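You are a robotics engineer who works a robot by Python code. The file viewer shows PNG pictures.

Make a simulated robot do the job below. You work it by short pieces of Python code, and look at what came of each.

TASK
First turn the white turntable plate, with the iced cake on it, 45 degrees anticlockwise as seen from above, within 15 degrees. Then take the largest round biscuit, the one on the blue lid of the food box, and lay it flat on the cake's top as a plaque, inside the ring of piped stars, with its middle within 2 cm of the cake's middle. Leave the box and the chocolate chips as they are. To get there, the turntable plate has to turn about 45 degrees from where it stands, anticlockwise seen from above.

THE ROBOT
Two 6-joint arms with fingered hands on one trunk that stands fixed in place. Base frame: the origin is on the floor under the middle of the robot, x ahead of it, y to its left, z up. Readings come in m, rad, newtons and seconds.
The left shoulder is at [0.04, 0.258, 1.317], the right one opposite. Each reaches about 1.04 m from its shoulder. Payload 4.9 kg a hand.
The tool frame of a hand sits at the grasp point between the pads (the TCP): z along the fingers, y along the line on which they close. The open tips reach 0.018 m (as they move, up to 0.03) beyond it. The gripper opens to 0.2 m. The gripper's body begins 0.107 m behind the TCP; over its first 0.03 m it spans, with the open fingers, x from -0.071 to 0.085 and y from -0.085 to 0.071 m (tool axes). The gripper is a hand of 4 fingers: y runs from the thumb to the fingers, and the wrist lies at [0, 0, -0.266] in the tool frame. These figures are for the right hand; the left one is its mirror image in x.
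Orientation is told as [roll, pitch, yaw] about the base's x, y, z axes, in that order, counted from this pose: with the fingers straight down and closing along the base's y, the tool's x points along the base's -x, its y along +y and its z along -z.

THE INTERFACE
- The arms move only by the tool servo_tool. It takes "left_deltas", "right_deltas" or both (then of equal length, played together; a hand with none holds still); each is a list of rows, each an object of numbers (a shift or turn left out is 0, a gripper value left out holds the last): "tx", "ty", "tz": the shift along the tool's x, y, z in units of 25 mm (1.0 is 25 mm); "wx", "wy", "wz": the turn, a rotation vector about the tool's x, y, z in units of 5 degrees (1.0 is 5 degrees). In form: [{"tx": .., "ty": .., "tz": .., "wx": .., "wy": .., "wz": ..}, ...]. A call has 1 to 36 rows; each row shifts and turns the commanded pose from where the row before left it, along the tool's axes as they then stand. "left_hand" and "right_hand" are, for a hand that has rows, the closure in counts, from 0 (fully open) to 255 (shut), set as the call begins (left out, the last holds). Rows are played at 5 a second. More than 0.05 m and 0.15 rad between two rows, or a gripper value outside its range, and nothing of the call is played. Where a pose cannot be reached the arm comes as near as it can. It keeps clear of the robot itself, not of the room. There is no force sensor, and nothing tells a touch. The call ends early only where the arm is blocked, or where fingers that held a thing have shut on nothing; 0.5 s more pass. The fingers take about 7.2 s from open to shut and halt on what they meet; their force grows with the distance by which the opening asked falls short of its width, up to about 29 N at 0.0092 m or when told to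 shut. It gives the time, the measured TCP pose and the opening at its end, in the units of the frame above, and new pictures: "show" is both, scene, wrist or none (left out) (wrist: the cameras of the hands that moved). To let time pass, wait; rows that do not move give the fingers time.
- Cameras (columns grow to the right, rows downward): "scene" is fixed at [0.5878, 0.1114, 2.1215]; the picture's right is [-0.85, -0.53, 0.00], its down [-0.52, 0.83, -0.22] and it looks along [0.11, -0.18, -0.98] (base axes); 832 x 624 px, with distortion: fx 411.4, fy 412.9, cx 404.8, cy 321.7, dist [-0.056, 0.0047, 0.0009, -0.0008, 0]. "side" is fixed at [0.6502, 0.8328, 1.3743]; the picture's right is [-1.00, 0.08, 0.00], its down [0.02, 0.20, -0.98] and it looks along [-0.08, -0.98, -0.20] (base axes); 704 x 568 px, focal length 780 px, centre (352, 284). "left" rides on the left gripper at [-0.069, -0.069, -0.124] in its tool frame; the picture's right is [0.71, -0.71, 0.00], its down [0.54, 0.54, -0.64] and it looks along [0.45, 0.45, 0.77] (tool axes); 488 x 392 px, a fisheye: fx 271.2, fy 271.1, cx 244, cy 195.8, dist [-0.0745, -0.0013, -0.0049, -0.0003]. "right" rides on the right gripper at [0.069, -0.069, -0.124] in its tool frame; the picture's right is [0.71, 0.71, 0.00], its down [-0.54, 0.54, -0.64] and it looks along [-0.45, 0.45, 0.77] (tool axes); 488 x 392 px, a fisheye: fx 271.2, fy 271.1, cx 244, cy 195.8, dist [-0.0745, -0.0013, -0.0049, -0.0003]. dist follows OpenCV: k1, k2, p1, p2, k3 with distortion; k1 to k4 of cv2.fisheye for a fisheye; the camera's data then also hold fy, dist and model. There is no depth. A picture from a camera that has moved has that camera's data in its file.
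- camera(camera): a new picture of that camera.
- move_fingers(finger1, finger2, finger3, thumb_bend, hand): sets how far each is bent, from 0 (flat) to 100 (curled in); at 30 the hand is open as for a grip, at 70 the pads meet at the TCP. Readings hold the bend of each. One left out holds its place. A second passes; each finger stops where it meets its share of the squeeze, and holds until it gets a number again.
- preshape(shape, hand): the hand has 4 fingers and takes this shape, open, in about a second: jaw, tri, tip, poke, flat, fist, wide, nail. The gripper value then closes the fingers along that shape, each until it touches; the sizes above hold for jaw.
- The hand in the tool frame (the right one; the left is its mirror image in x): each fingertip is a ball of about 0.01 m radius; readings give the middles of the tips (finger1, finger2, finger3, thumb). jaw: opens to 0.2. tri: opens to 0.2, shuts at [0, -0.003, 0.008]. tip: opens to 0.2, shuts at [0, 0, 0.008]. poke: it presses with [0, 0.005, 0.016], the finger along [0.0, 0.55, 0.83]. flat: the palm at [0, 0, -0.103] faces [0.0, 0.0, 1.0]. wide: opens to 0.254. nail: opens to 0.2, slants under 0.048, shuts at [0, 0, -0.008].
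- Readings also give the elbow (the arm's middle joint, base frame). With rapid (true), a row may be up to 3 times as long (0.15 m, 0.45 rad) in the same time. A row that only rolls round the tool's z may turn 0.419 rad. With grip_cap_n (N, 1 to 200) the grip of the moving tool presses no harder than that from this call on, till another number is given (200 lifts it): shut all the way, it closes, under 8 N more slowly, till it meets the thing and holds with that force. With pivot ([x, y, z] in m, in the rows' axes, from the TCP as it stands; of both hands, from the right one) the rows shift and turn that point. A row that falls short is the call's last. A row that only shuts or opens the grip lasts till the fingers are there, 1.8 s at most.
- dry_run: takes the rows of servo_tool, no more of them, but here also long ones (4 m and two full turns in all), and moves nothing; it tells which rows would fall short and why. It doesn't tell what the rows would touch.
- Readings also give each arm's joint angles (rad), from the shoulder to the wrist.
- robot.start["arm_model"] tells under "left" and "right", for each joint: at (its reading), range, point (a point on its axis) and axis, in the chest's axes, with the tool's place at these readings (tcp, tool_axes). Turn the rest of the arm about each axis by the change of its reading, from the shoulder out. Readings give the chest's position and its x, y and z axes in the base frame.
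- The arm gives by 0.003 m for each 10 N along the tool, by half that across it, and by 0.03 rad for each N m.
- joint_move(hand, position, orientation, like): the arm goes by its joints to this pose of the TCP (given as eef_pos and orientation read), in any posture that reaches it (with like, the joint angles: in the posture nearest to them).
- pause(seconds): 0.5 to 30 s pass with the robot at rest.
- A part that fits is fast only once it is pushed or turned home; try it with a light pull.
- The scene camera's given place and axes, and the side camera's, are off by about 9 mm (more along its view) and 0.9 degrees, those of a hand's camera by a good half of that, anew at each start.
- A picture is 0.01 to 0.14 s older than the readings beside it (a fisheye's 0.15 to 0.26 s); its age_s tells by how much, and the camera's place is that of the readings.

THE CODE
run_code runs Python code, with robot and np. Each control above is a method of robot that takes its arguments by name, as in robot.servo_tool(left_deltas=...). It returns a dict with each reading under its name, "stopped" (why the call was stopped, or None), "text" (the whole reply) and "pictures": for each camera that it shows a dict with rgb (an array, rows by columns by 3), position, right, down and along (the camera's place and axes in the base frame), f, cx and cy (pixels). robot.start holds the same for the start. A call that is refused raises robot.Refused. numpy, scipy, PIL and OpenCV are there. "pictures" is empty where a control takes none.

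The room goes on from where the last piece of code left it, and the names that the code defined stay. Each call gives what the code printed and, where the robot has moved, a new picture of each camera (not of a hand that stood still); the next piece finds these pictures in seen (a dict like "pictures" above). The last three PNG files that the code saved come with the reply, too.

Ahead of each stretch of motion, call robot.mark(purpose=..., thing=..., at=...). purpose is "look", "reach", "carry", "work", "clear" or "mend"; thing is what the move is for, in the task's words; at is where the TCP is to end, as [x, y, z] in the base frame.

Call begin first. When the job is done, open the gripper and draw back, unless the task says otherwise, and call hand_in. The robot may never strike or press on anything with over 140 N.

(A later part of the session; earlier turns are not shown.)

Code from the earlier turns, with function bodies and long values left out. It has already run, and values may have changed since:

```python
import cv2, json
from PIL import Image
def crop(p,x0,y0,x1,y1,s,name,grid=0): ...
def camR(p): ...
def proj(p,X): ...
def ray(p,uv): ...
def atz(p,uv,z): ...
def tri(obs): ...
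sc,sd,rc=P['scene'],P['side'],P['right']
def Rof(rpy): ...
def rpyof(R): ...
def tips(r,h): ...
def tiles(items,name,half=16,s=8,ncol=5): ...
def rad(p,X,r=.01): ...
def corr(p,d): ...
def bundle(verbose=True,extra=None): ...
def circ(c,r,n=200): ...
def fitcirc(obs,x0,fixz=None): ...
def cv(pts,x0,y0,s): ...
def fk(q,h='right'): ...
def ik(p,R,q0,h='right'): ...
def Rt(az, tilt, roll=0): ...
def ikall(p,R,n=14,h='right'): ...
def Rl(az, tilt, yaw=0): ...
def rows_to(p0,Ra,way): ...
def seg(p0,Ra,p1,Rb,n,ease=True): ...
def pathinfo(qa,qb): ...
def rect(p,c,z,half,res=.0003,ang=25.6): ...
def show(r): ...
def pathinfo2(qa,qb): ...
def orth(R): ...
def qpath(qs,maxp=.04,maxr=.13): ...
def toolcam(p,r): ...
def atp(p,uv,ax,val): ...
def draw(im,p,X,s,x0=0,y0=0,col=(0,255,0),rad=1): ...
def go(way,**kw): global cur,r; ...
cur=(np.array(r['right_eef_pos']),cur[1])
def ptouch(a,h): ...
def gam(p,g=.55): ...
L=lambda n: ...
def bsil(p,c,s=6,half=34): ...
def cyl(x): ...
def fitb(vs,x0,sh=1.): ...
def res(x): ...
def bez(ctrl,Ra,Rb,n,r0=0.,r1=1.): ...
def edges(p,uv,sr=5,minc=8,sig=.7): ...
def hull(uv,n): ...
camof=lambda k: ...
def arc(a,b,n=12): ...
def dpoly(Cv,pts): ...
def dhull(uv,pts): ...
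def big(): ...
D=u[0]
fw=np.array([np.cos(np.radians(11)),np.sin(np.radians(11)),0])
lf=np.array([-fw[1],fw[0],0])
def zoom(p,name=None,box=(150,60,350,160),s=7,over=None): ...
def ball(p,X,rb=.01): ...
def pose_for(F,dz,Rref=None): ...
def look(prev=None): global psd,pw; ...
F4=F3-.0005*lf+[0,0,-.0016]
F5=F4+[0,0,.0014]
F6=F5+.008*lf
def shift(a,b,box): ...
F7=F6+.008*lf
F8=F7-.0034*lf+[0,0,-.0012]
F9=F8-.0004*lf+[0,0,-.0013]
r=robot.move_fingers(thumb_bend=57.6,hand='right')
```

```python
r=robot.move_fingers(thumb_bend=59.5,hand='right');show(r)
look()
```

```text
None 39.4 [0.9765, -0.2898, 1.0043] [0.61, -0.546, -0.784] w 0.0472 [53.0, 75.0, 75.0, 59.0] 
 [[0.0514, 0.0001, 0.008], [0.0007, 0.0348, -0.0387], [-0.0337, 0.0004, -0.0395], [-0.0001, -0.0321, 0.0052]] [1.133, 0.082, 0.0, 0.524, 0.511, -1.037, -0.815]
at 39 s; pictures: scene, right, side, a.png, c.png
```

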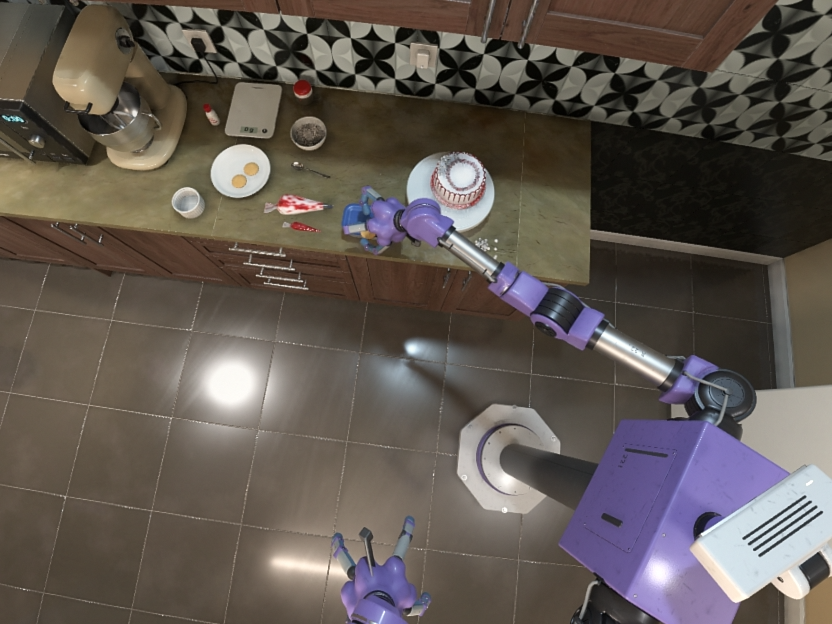

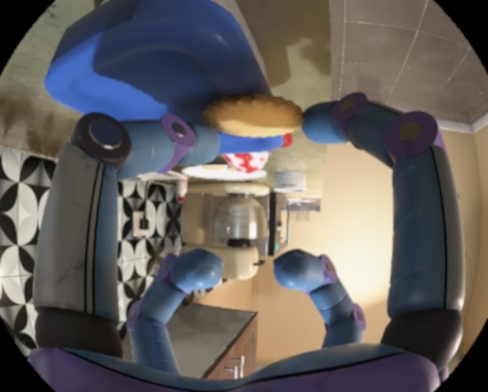

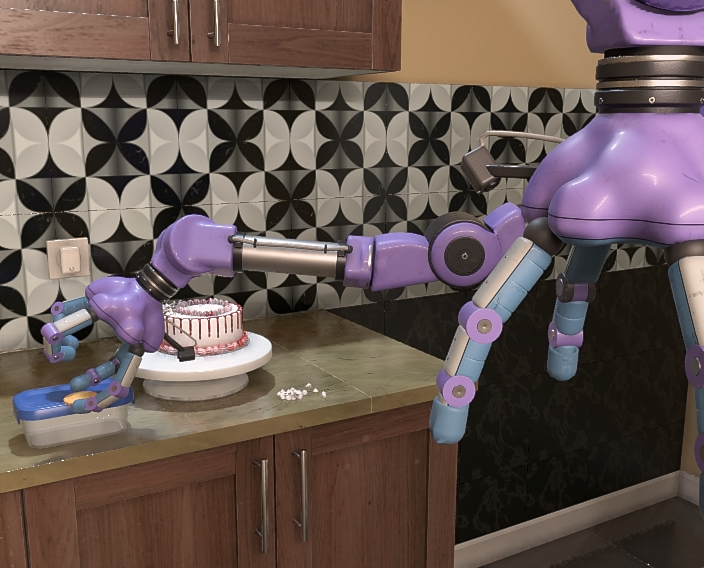

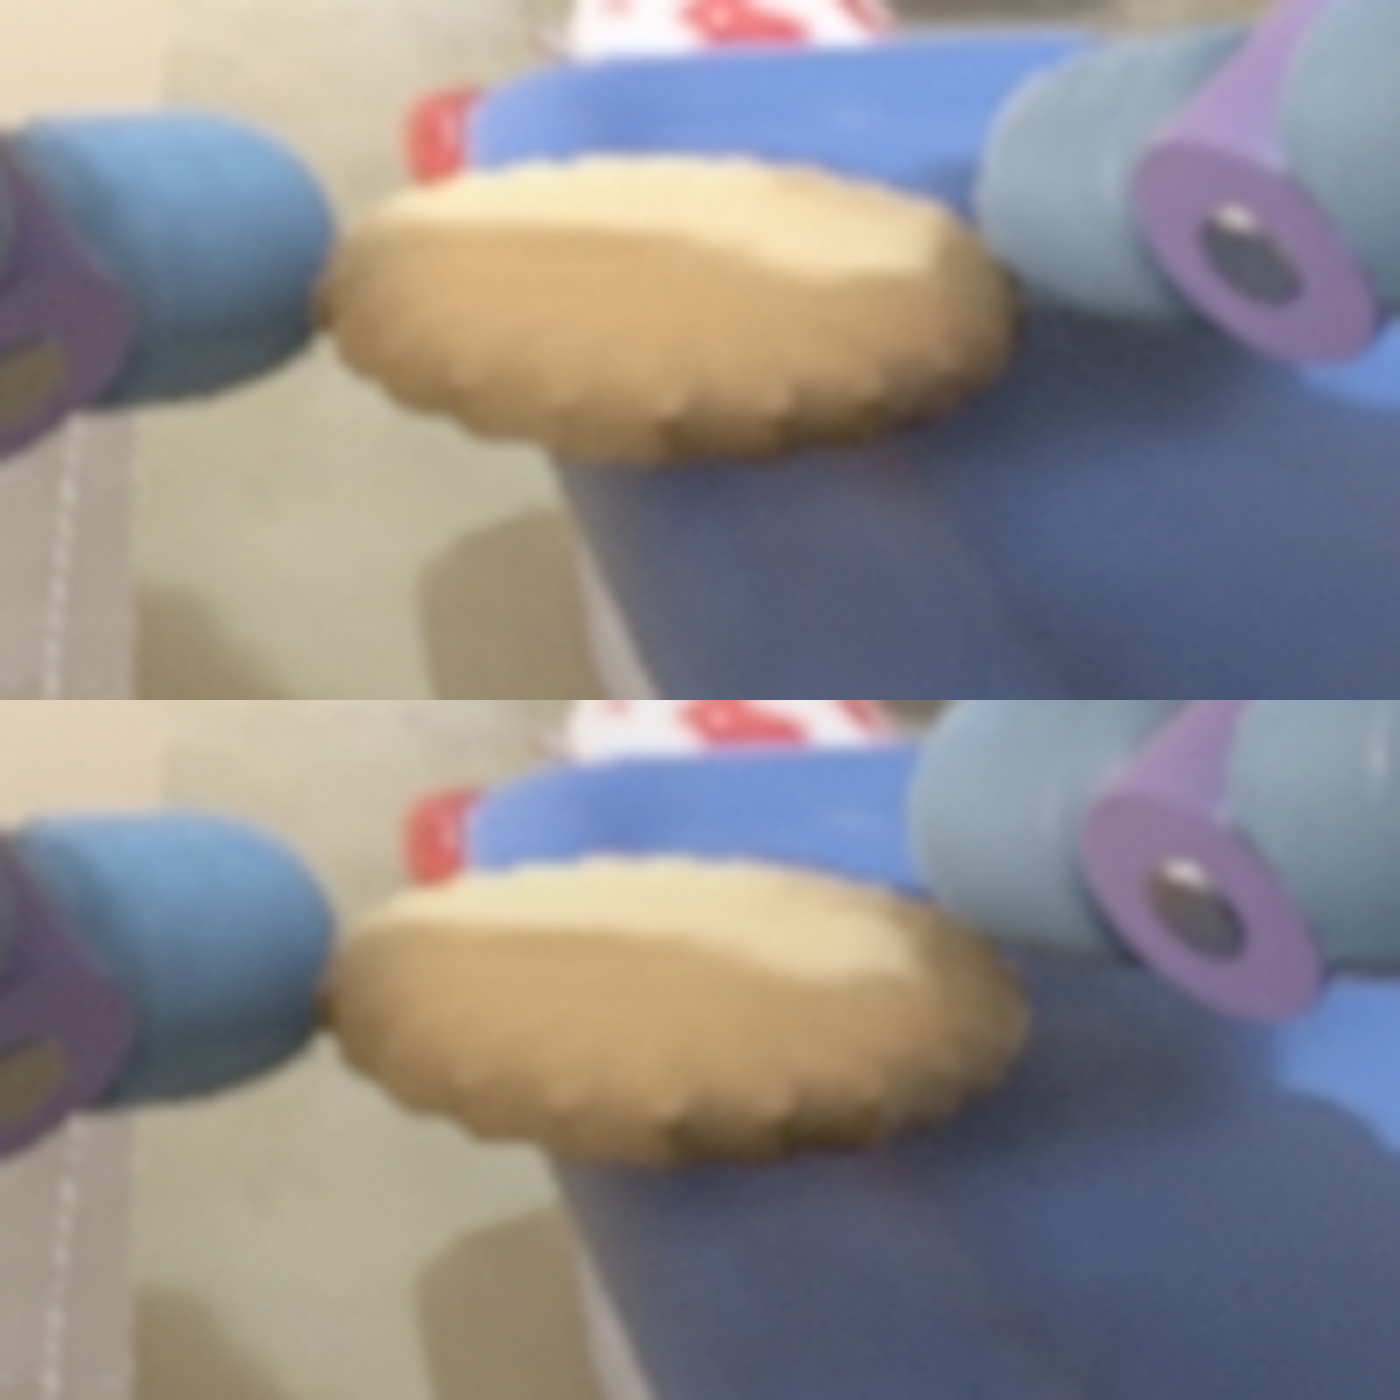

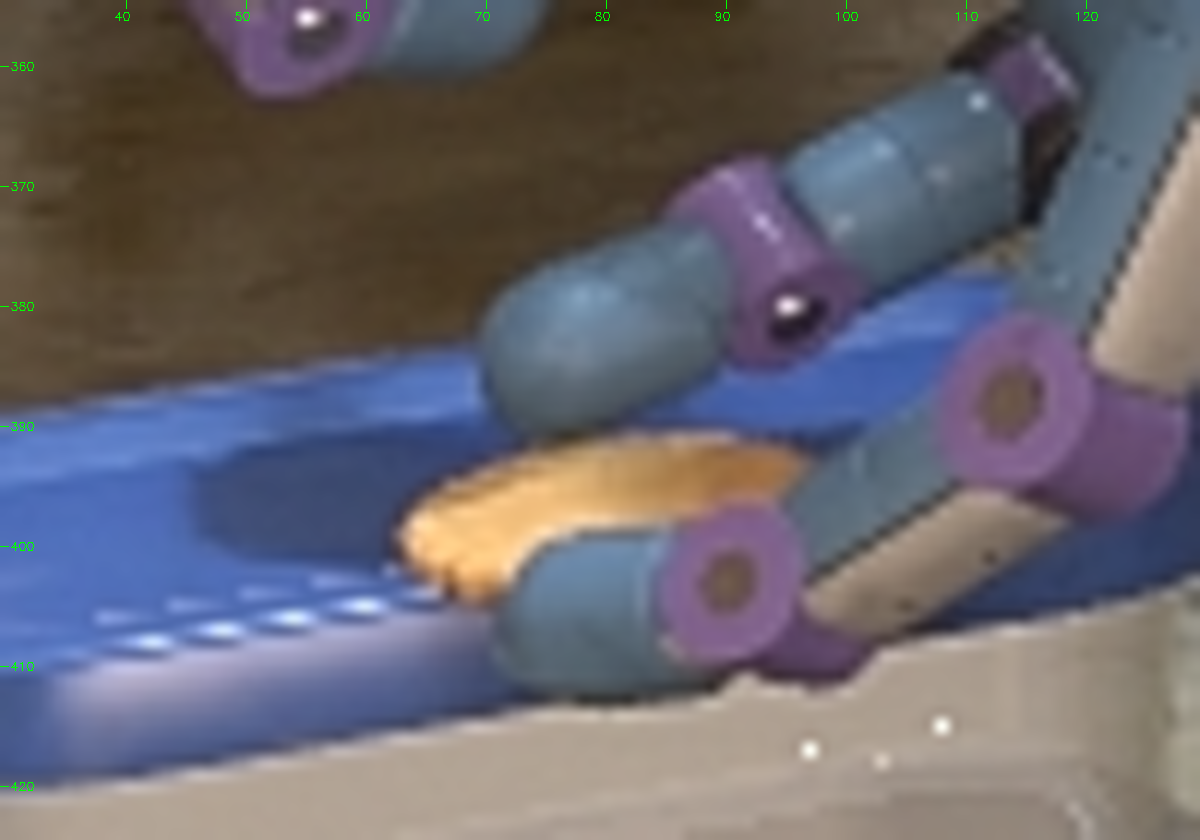

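```python
r=robot.pause(seconds=.8);show(r)
look()
W=corr(pw,D['right']);Sd=corr(psd,D['side'])
b0=np.array([.954,-.293,.9725,0,0,.0247,.003])
E=edges(W,hull(proj(W,cyl(b0)),70),sr=6,minc=8)
im=zoom(pw,over=[cyl(b0)]);Image.fromarray(im).save('b.png')
```

```text
None 40.2 [0.9765, -0.2898, 1.0043] [0.61, -0.546, -0.784] w 0.0466 [53.0, 75.0, 75.0, 59.0] 
 [[0.0514, 0.0001, 0.008], [0.0007, 0.0348, -0.0387], [-0.0337, 0.0004, -0.0395], [-0.0005, -0.0313, 0.0048]] [1.133, 0.08, 0.0, 0.524, 0.511, -1.037, -0.815]
at 40 s; pictures: scene, side, a.png, c.png, b.png
```

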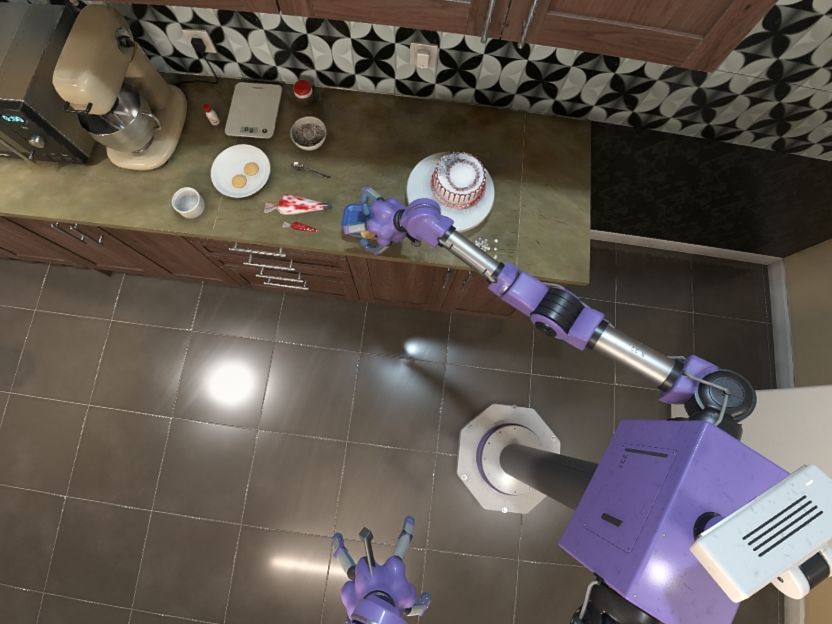

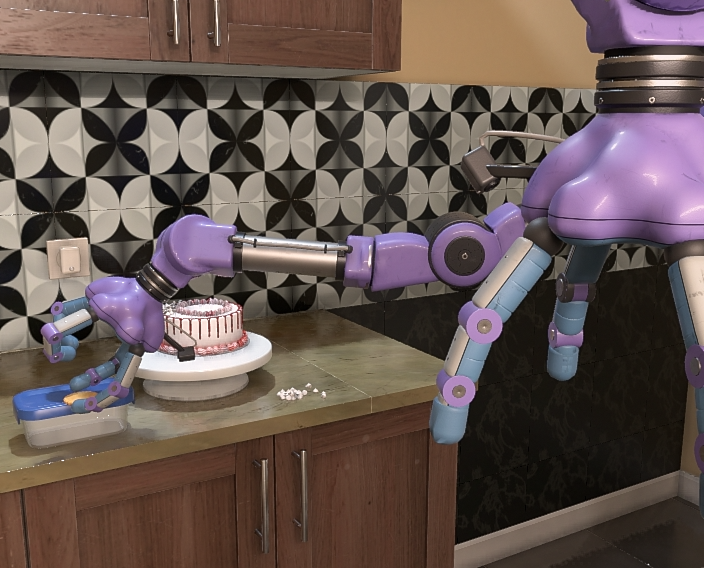

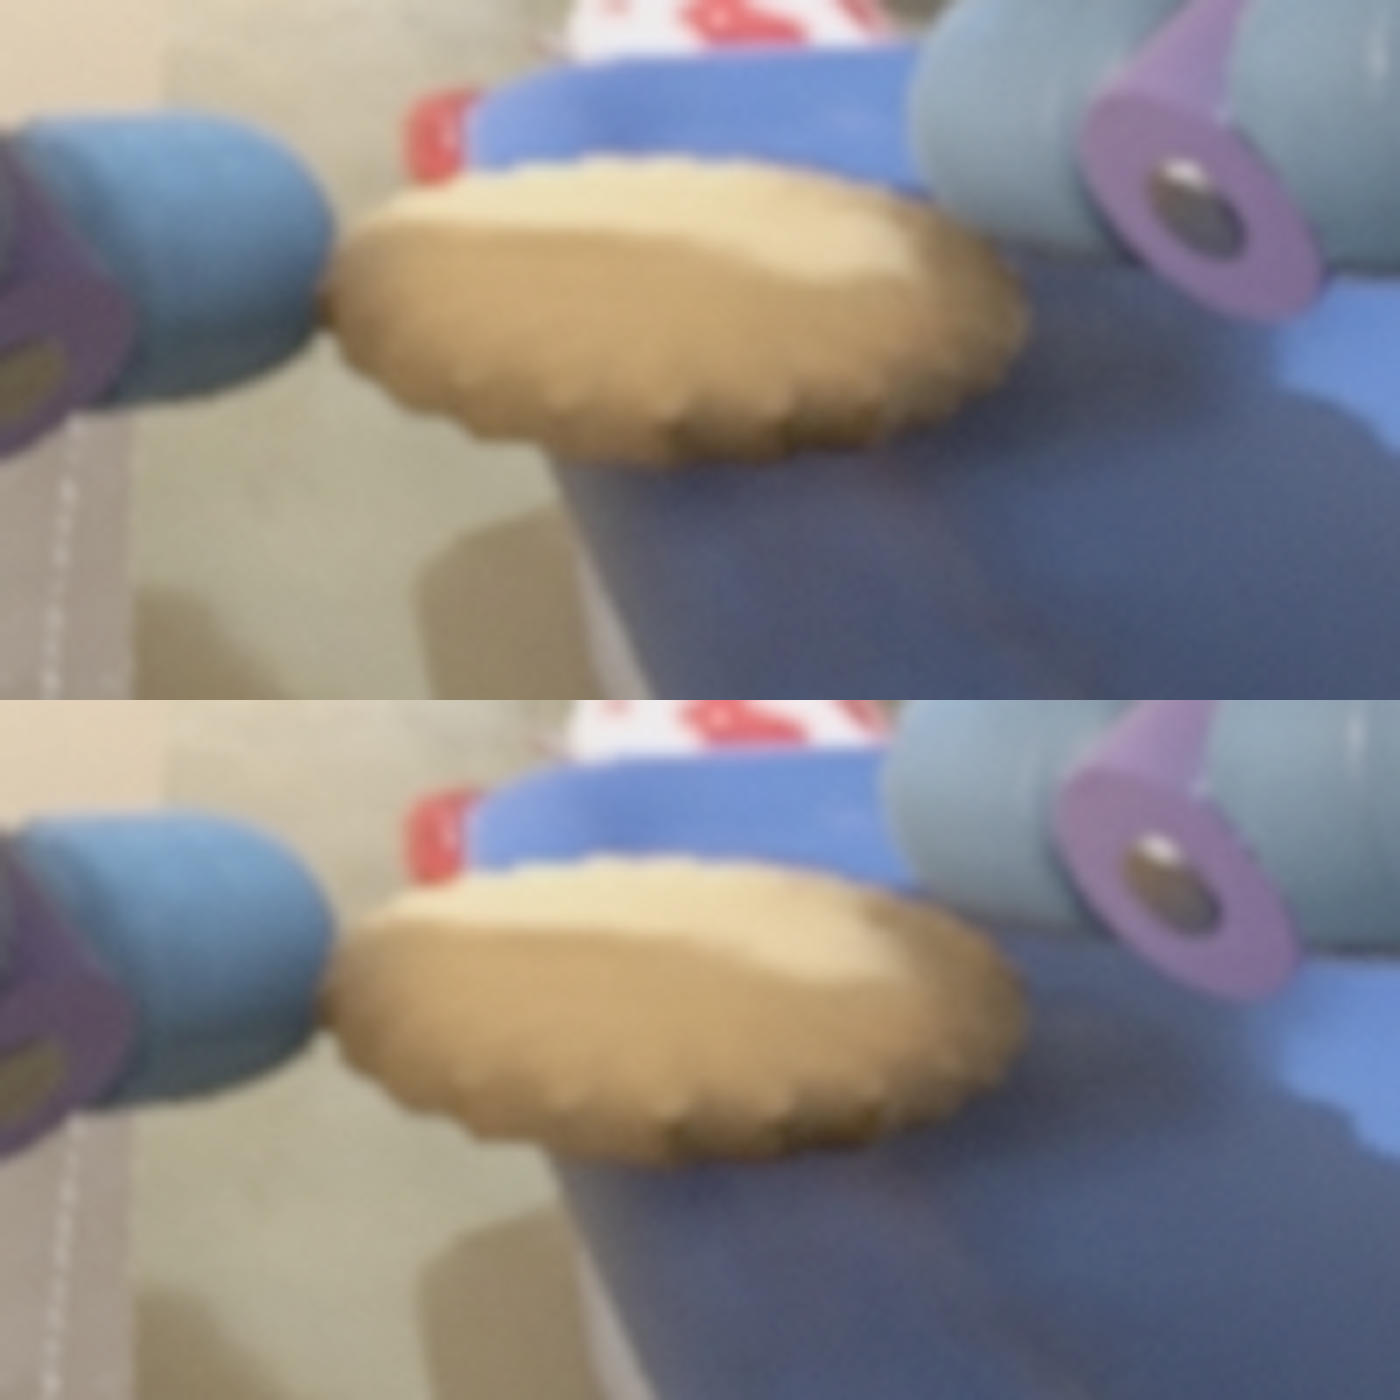

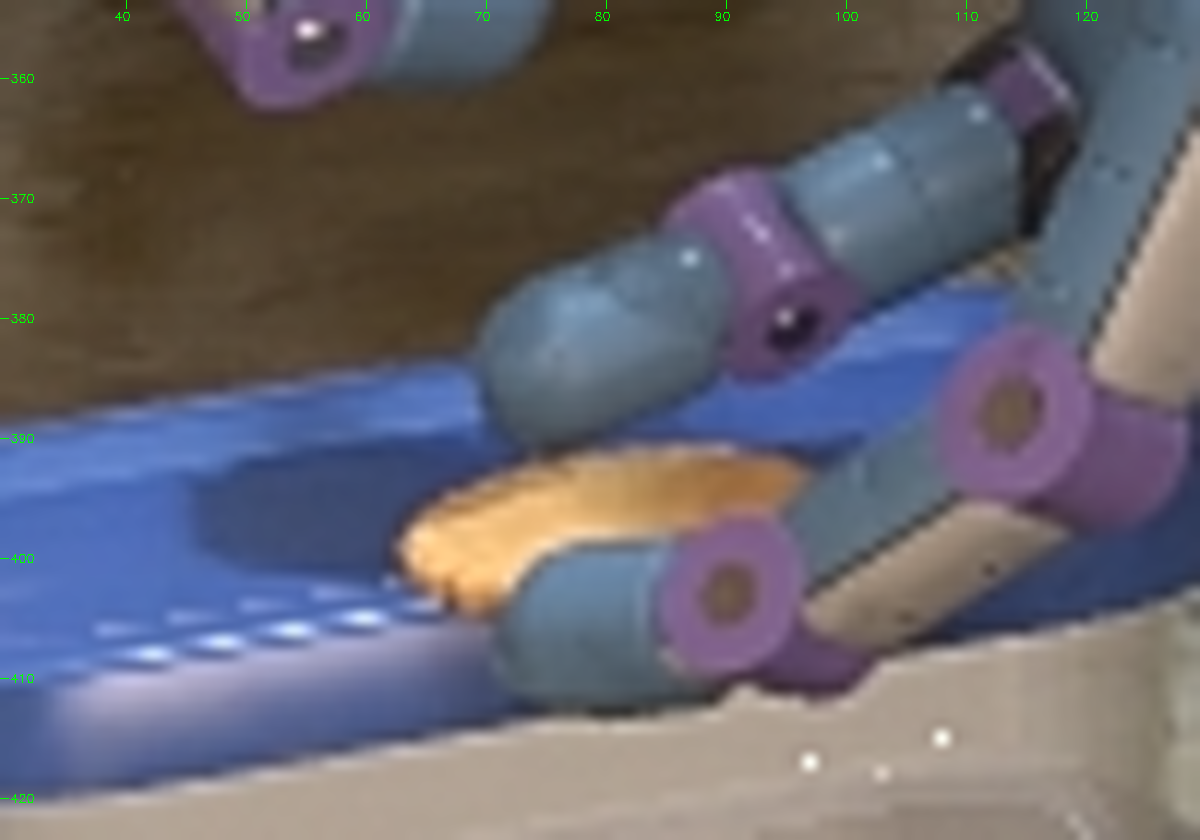

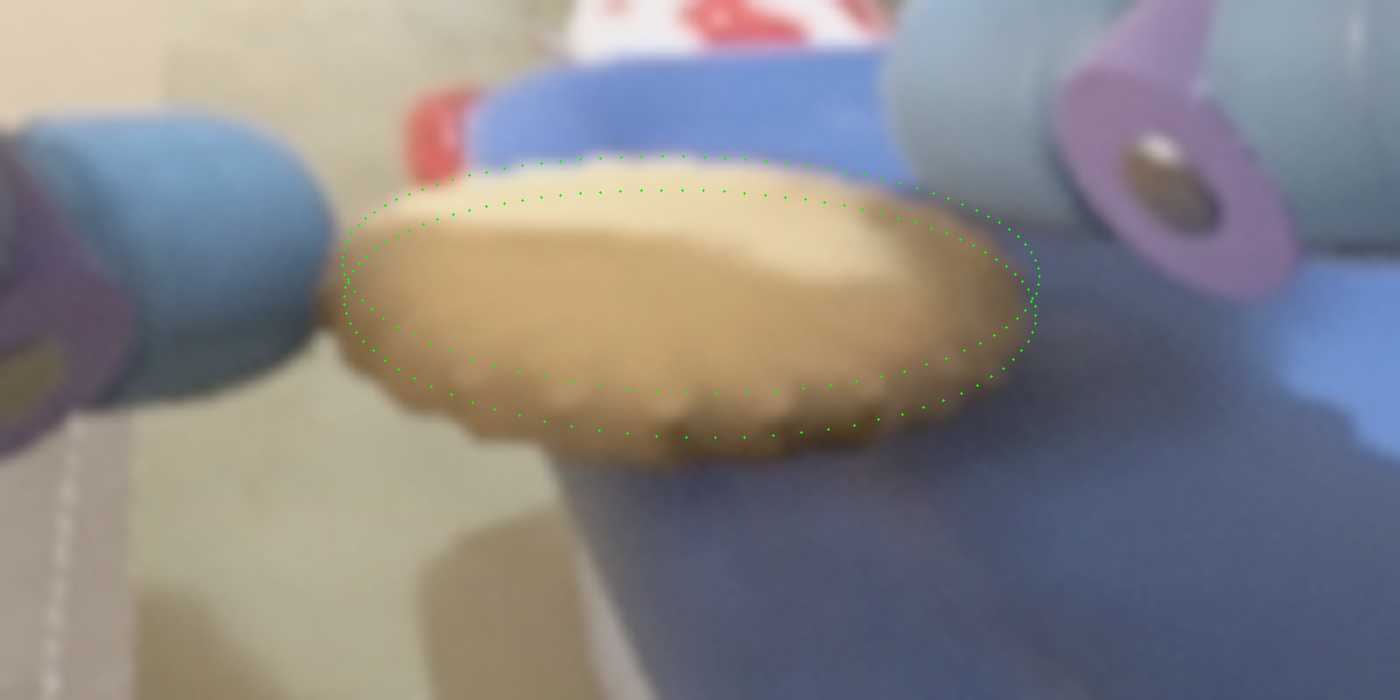

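```python
F10=F9-.0023*fw+[0,0,-.003];F11=F10+.002*lf
robot.mark(purpose='mend',thing='largest round biscuit',at=pose_for(F11,.0072)[0].tolist())
r=robot.move_fingers(finger1=52.4,thumb_bend=55.1,hand='right');show(r)
go(seg(*cur,*pose_for(F10,.0075),4),grip_cap_n=8);show(r)
look()
```

```text
None 41.1 [0.9765, -0.2898, 1.0043] [0.61, -0.546, -0.784] w 0.0506 [52.0, 75.0, 75.0, 57.0] 
 [[0.055, 0.001, 0.0079], [0.0007, 0.0348, -0.0387], [-0.0337, 0.0004, -0.0395], [0.0006, -0.0354, 0.0035]] [1.133, 0.08, 0.0, 0.524, 0.511, -1.037, -0.815]
None 42.2 [0.9735, -0.2889, 1.0047] [0.571, -0.584, -0.764] w 0.0539 [52.0, 75.0, 75.0, 55.0] 
 [[0.055, 0.001, 0.0079], [0.0007, 0.0348, -0.0387], [-0.0337, 0.0004, -0.0395], [0.0, -0.0422, 0.0051]] [1.101, 0.068, 0.0, 0.585, 0.452, -1.056, -0.794]
at 42 s; pictures: scene, right, side, a.png, c.png
```

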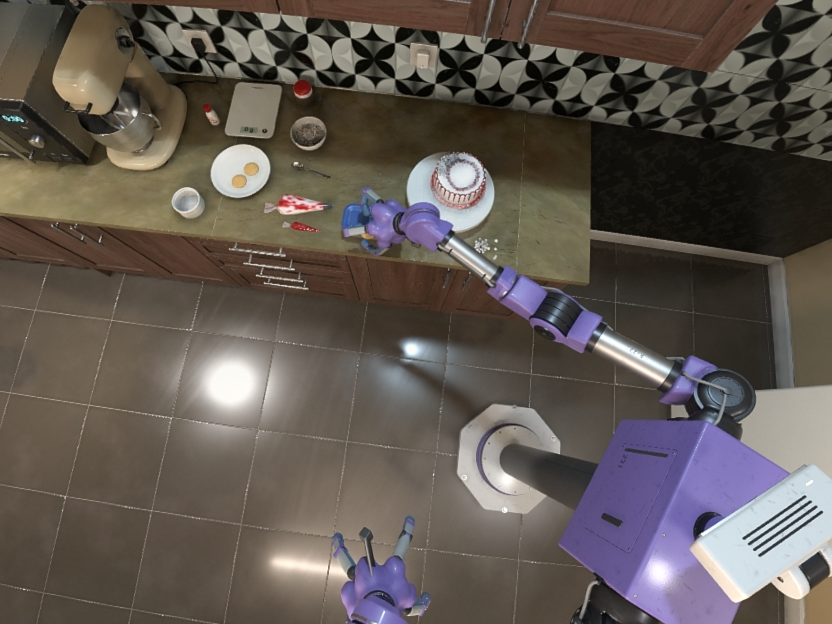

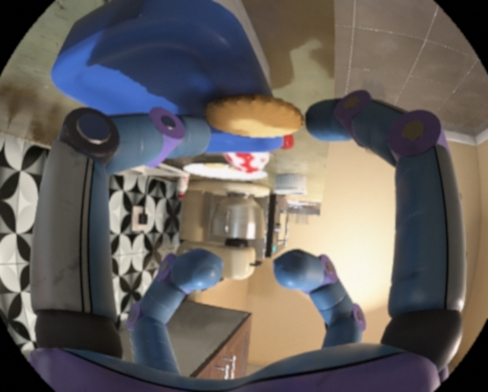

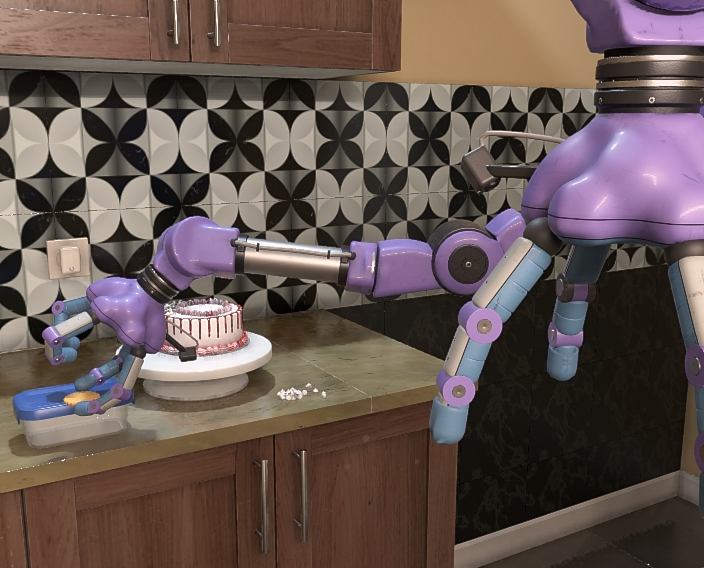

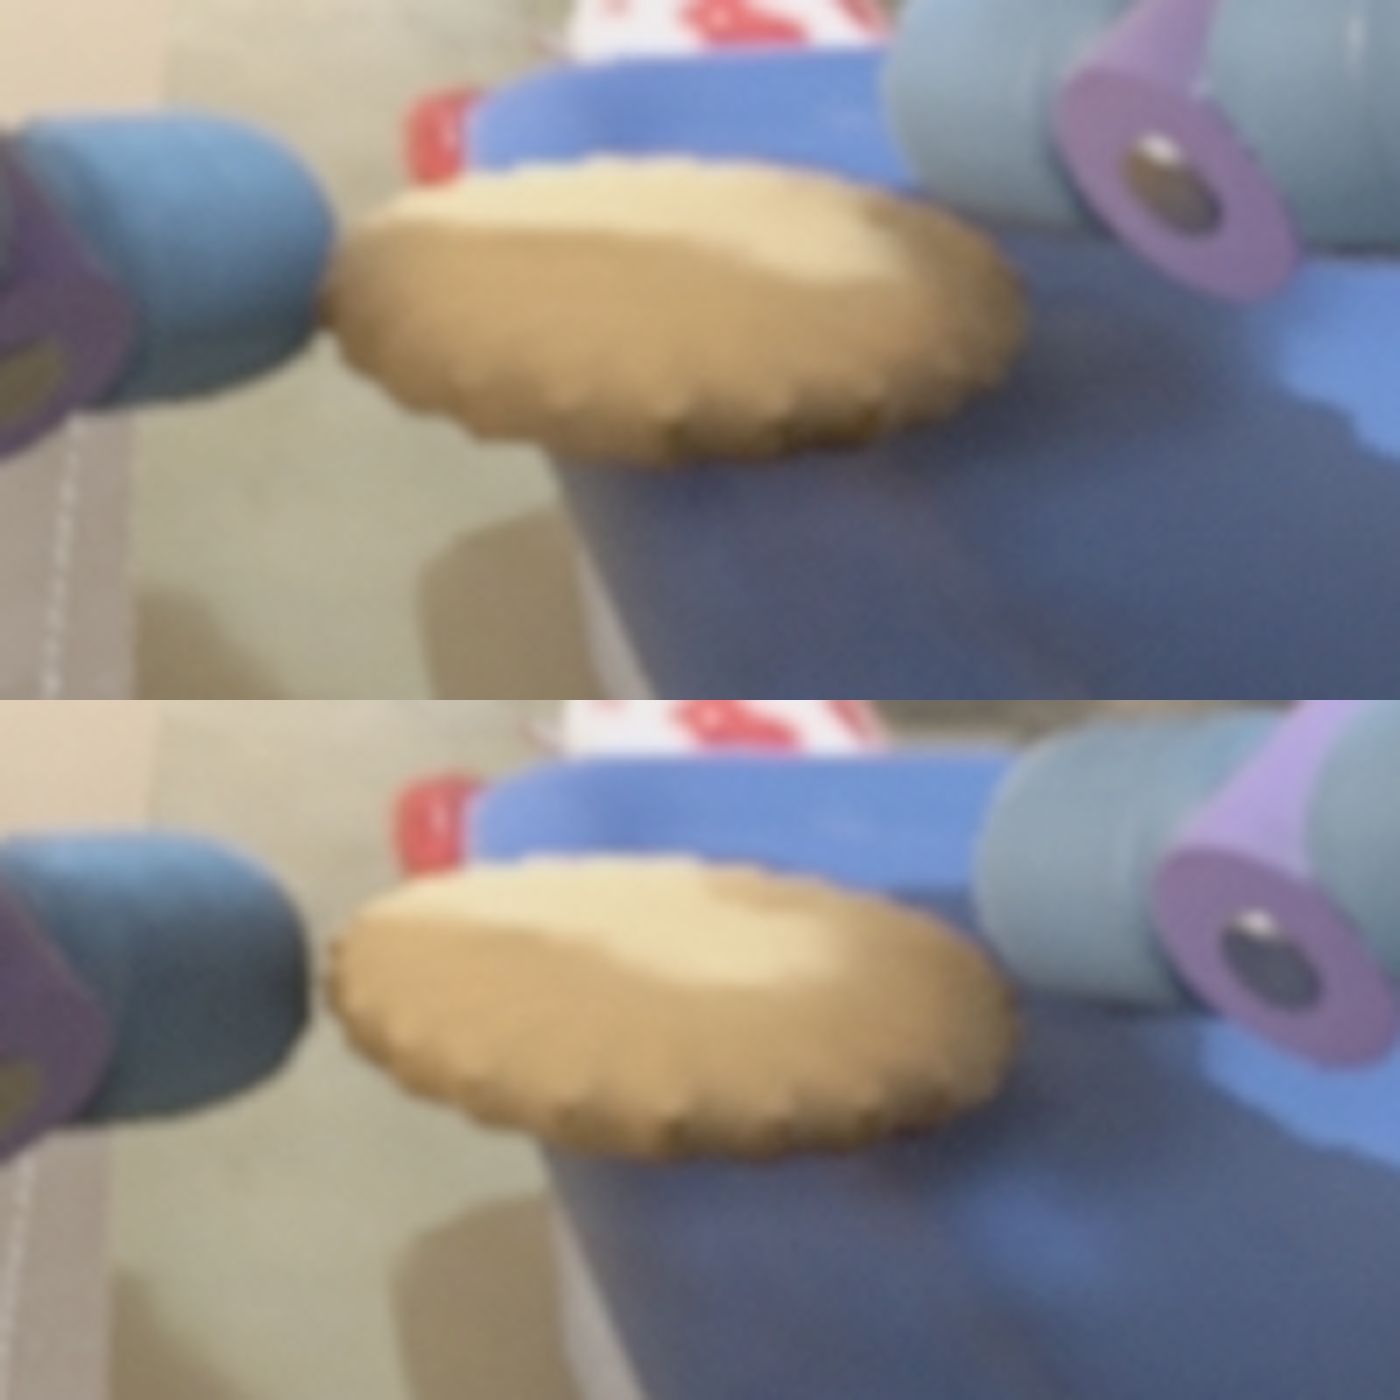

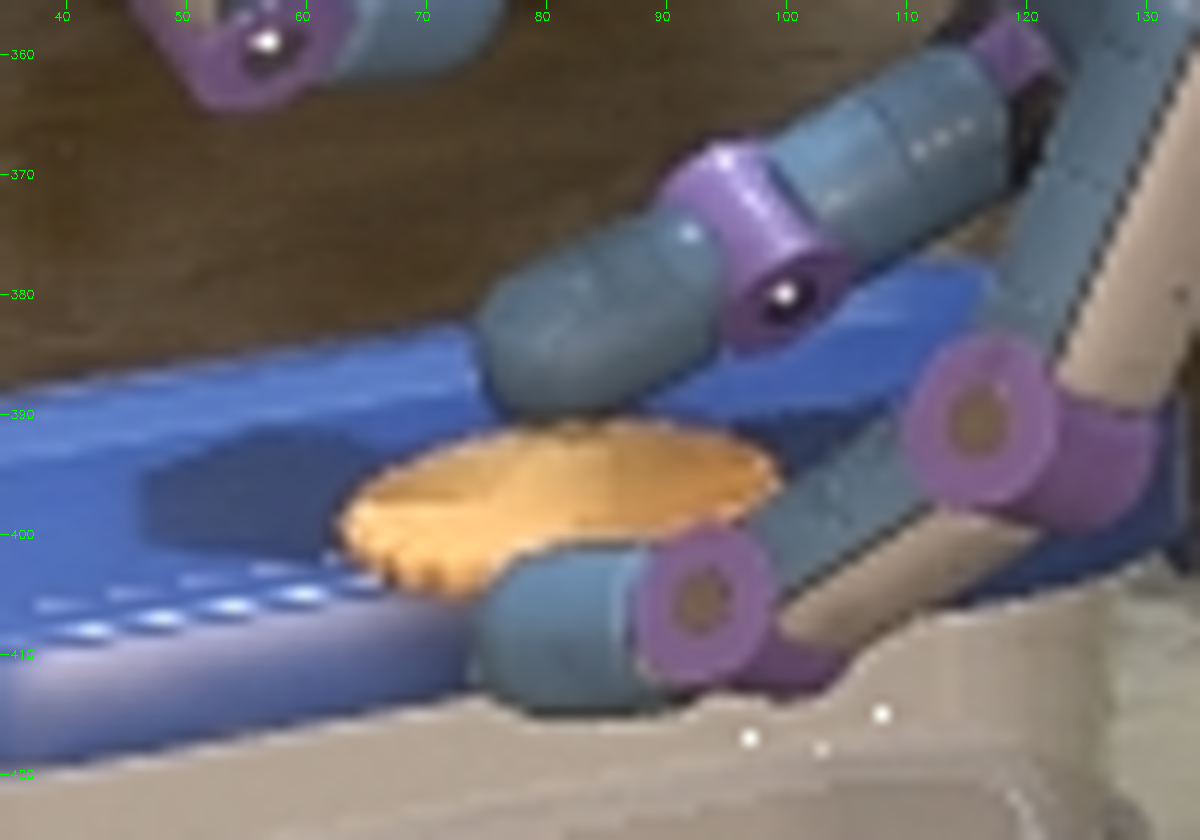

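```python
r=robot.pause(seconds=.8);show(r)
look()
```

```text
None 43.0 [0.9734, -0.2885, 1.0047] [0.571, -0.584, -0.764] w 0.0539 [52.0, 75.0, 75.0, 55.0] 
 [[0.055, 0.001, 0.0079], [0.0007, 0.0348, -0.0387], [-0.0337, 0.0004, -0.0395], [0.0, -0.0422, 0.0051]] [1.101, 0.066, 0.0, 0.585, 0.452, -1.056, -0.794]
at 43 s; pictures: scene, side, a.png, c.png
```

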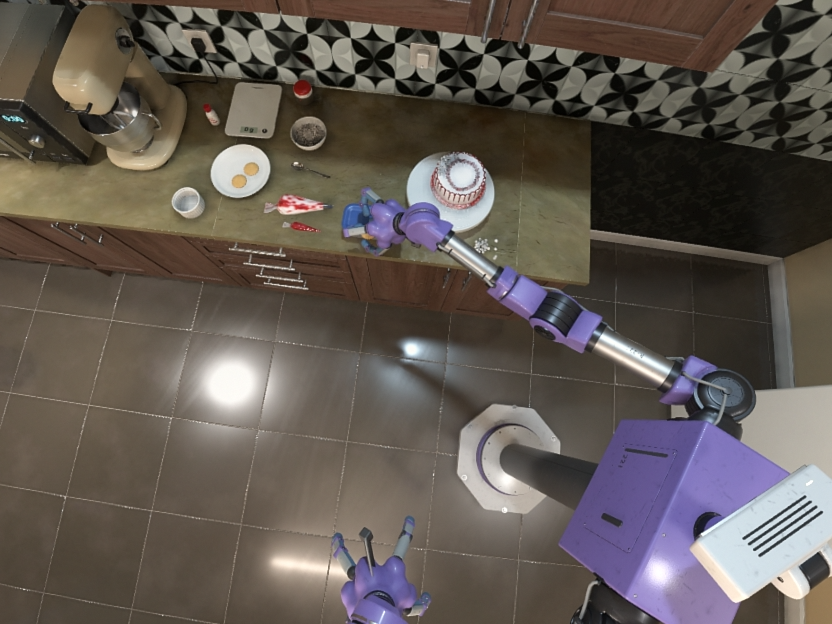

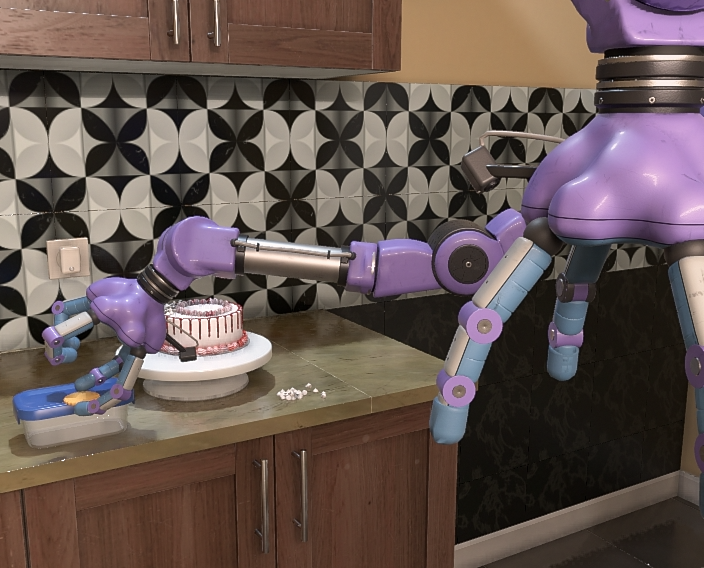

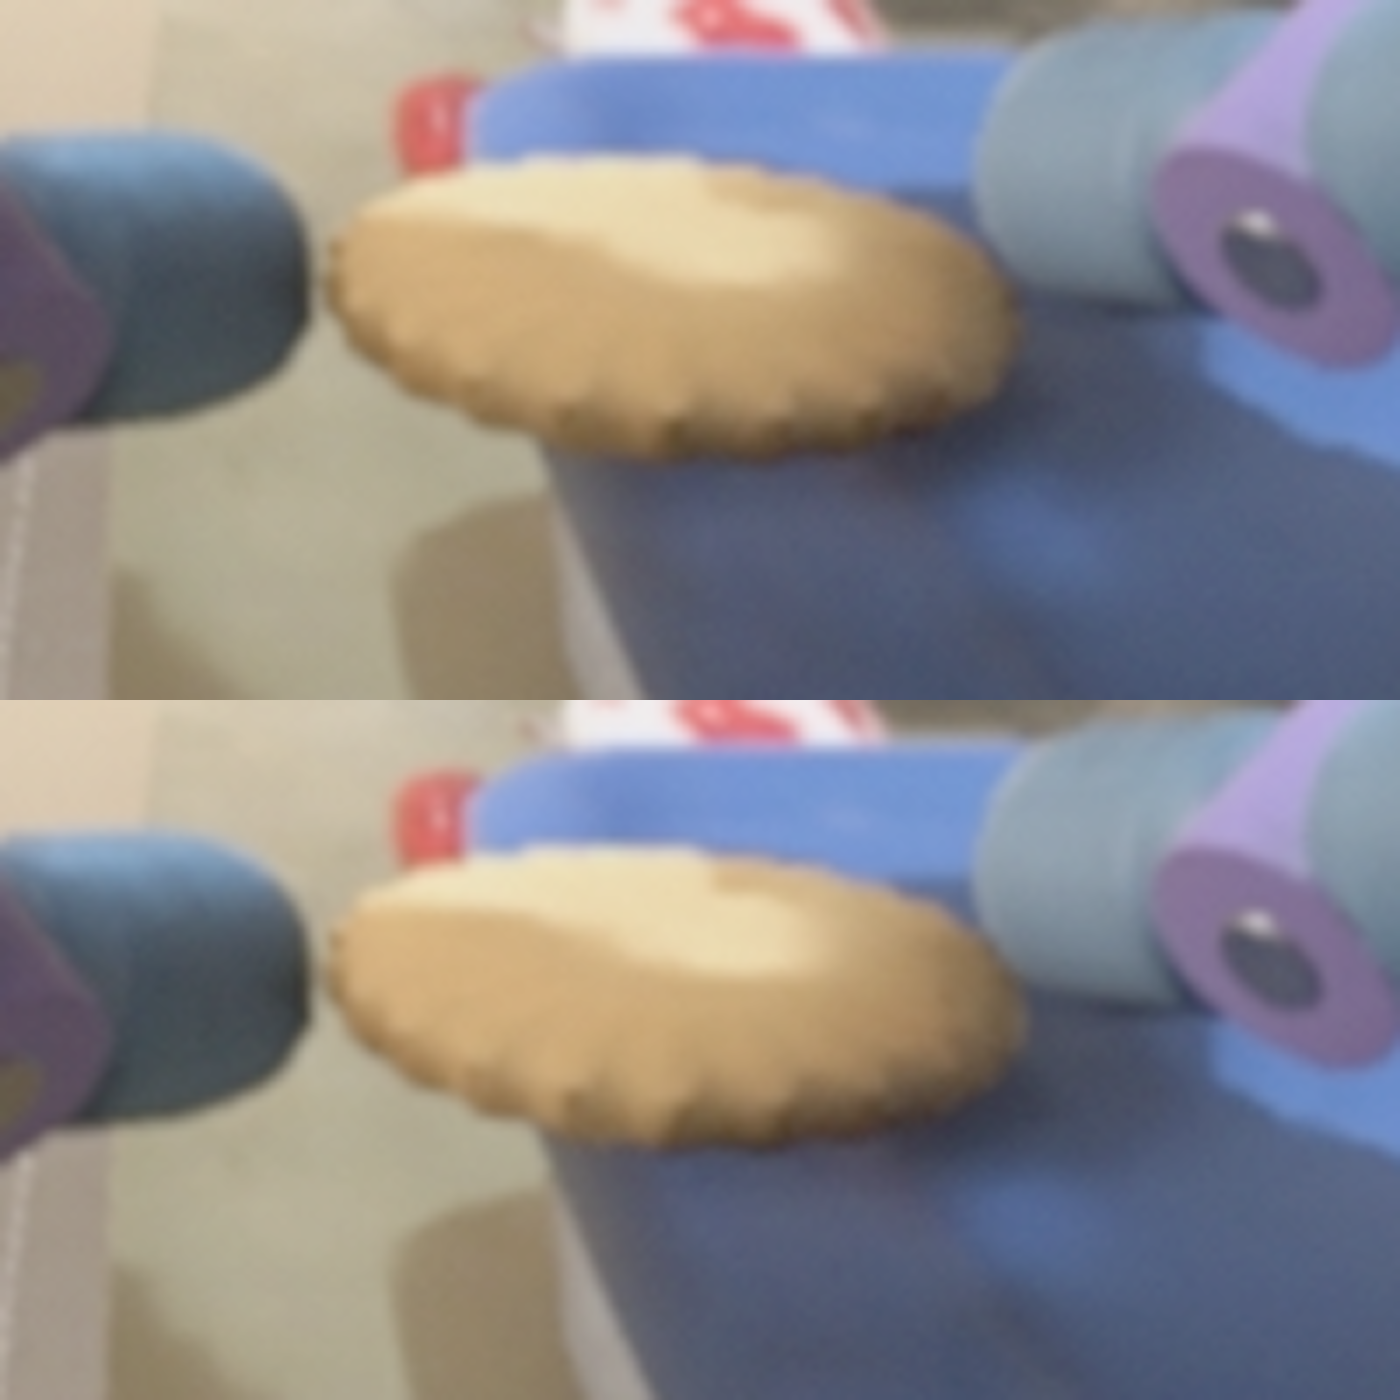

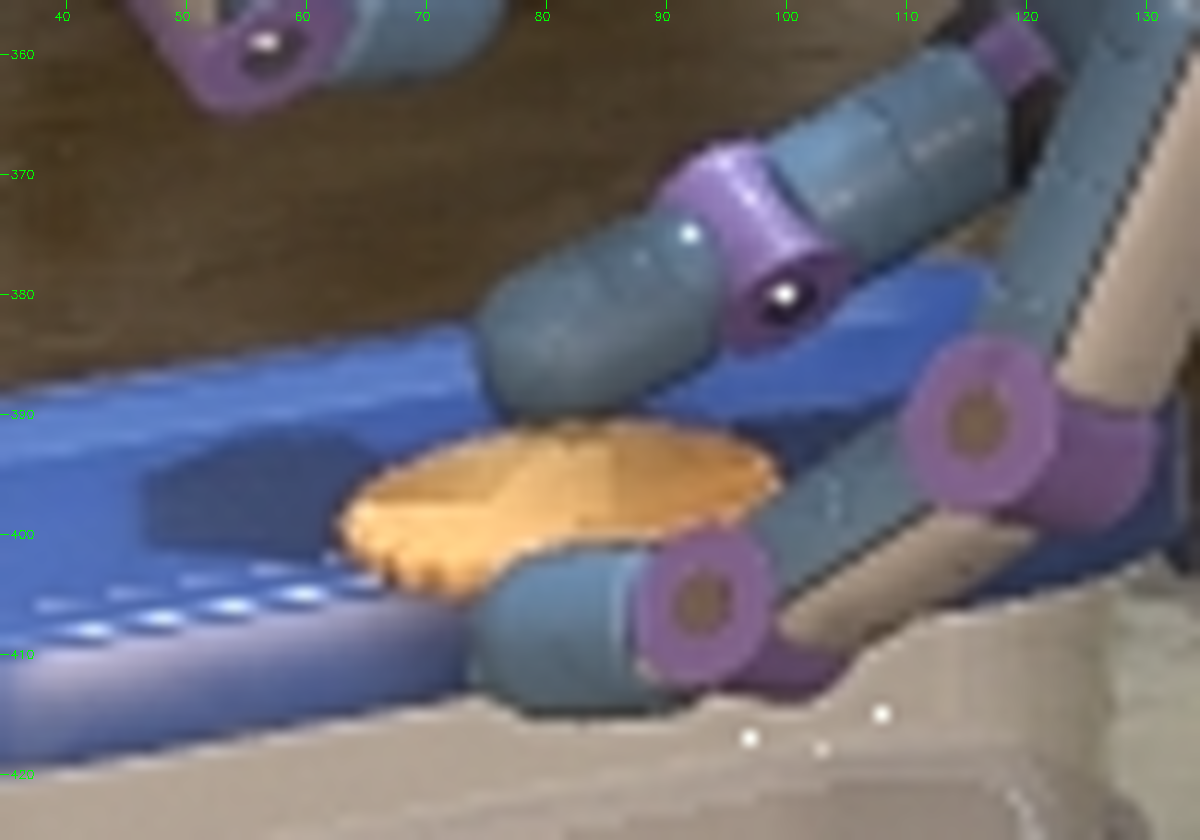

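```python
r=robot.move_fingers(thumb_bend=53.6,hand='right');show(r);print(tips(r,'right').round(4))
look();print('box shift px',shift(sd,psd,(5,385,45,430)))
```

```text
None 44.2 [0.9734, -0.2885, 1.0049] [0.571, -0.584, -0.764] w 0.0598 [52.0, 75.0, 75.0, 53.0] 
 [[0.055, 0.001, 0.0079], [0.0007, 0.0348, -0.0387], [-0.0337, 0.0004, -0.0395], [0.0002, -0.0512, 0.0084]] [1.101, 0.066, 0.0, 0.585, 0.452, -1.056, -0.794]
[[ 0.9462 -0.2554  0.9695]
 [ 0.9583 -0.2625  1.0474]
 [ 0.9658 -0.3104  1.0514]
 [ 0.9604 -0.3295  0.9758]]
box shift px (0.999, array([-0.01, -0.02], dtype=float32))
at 44 s; pictures: scene, right, side, a.png, c.png
```

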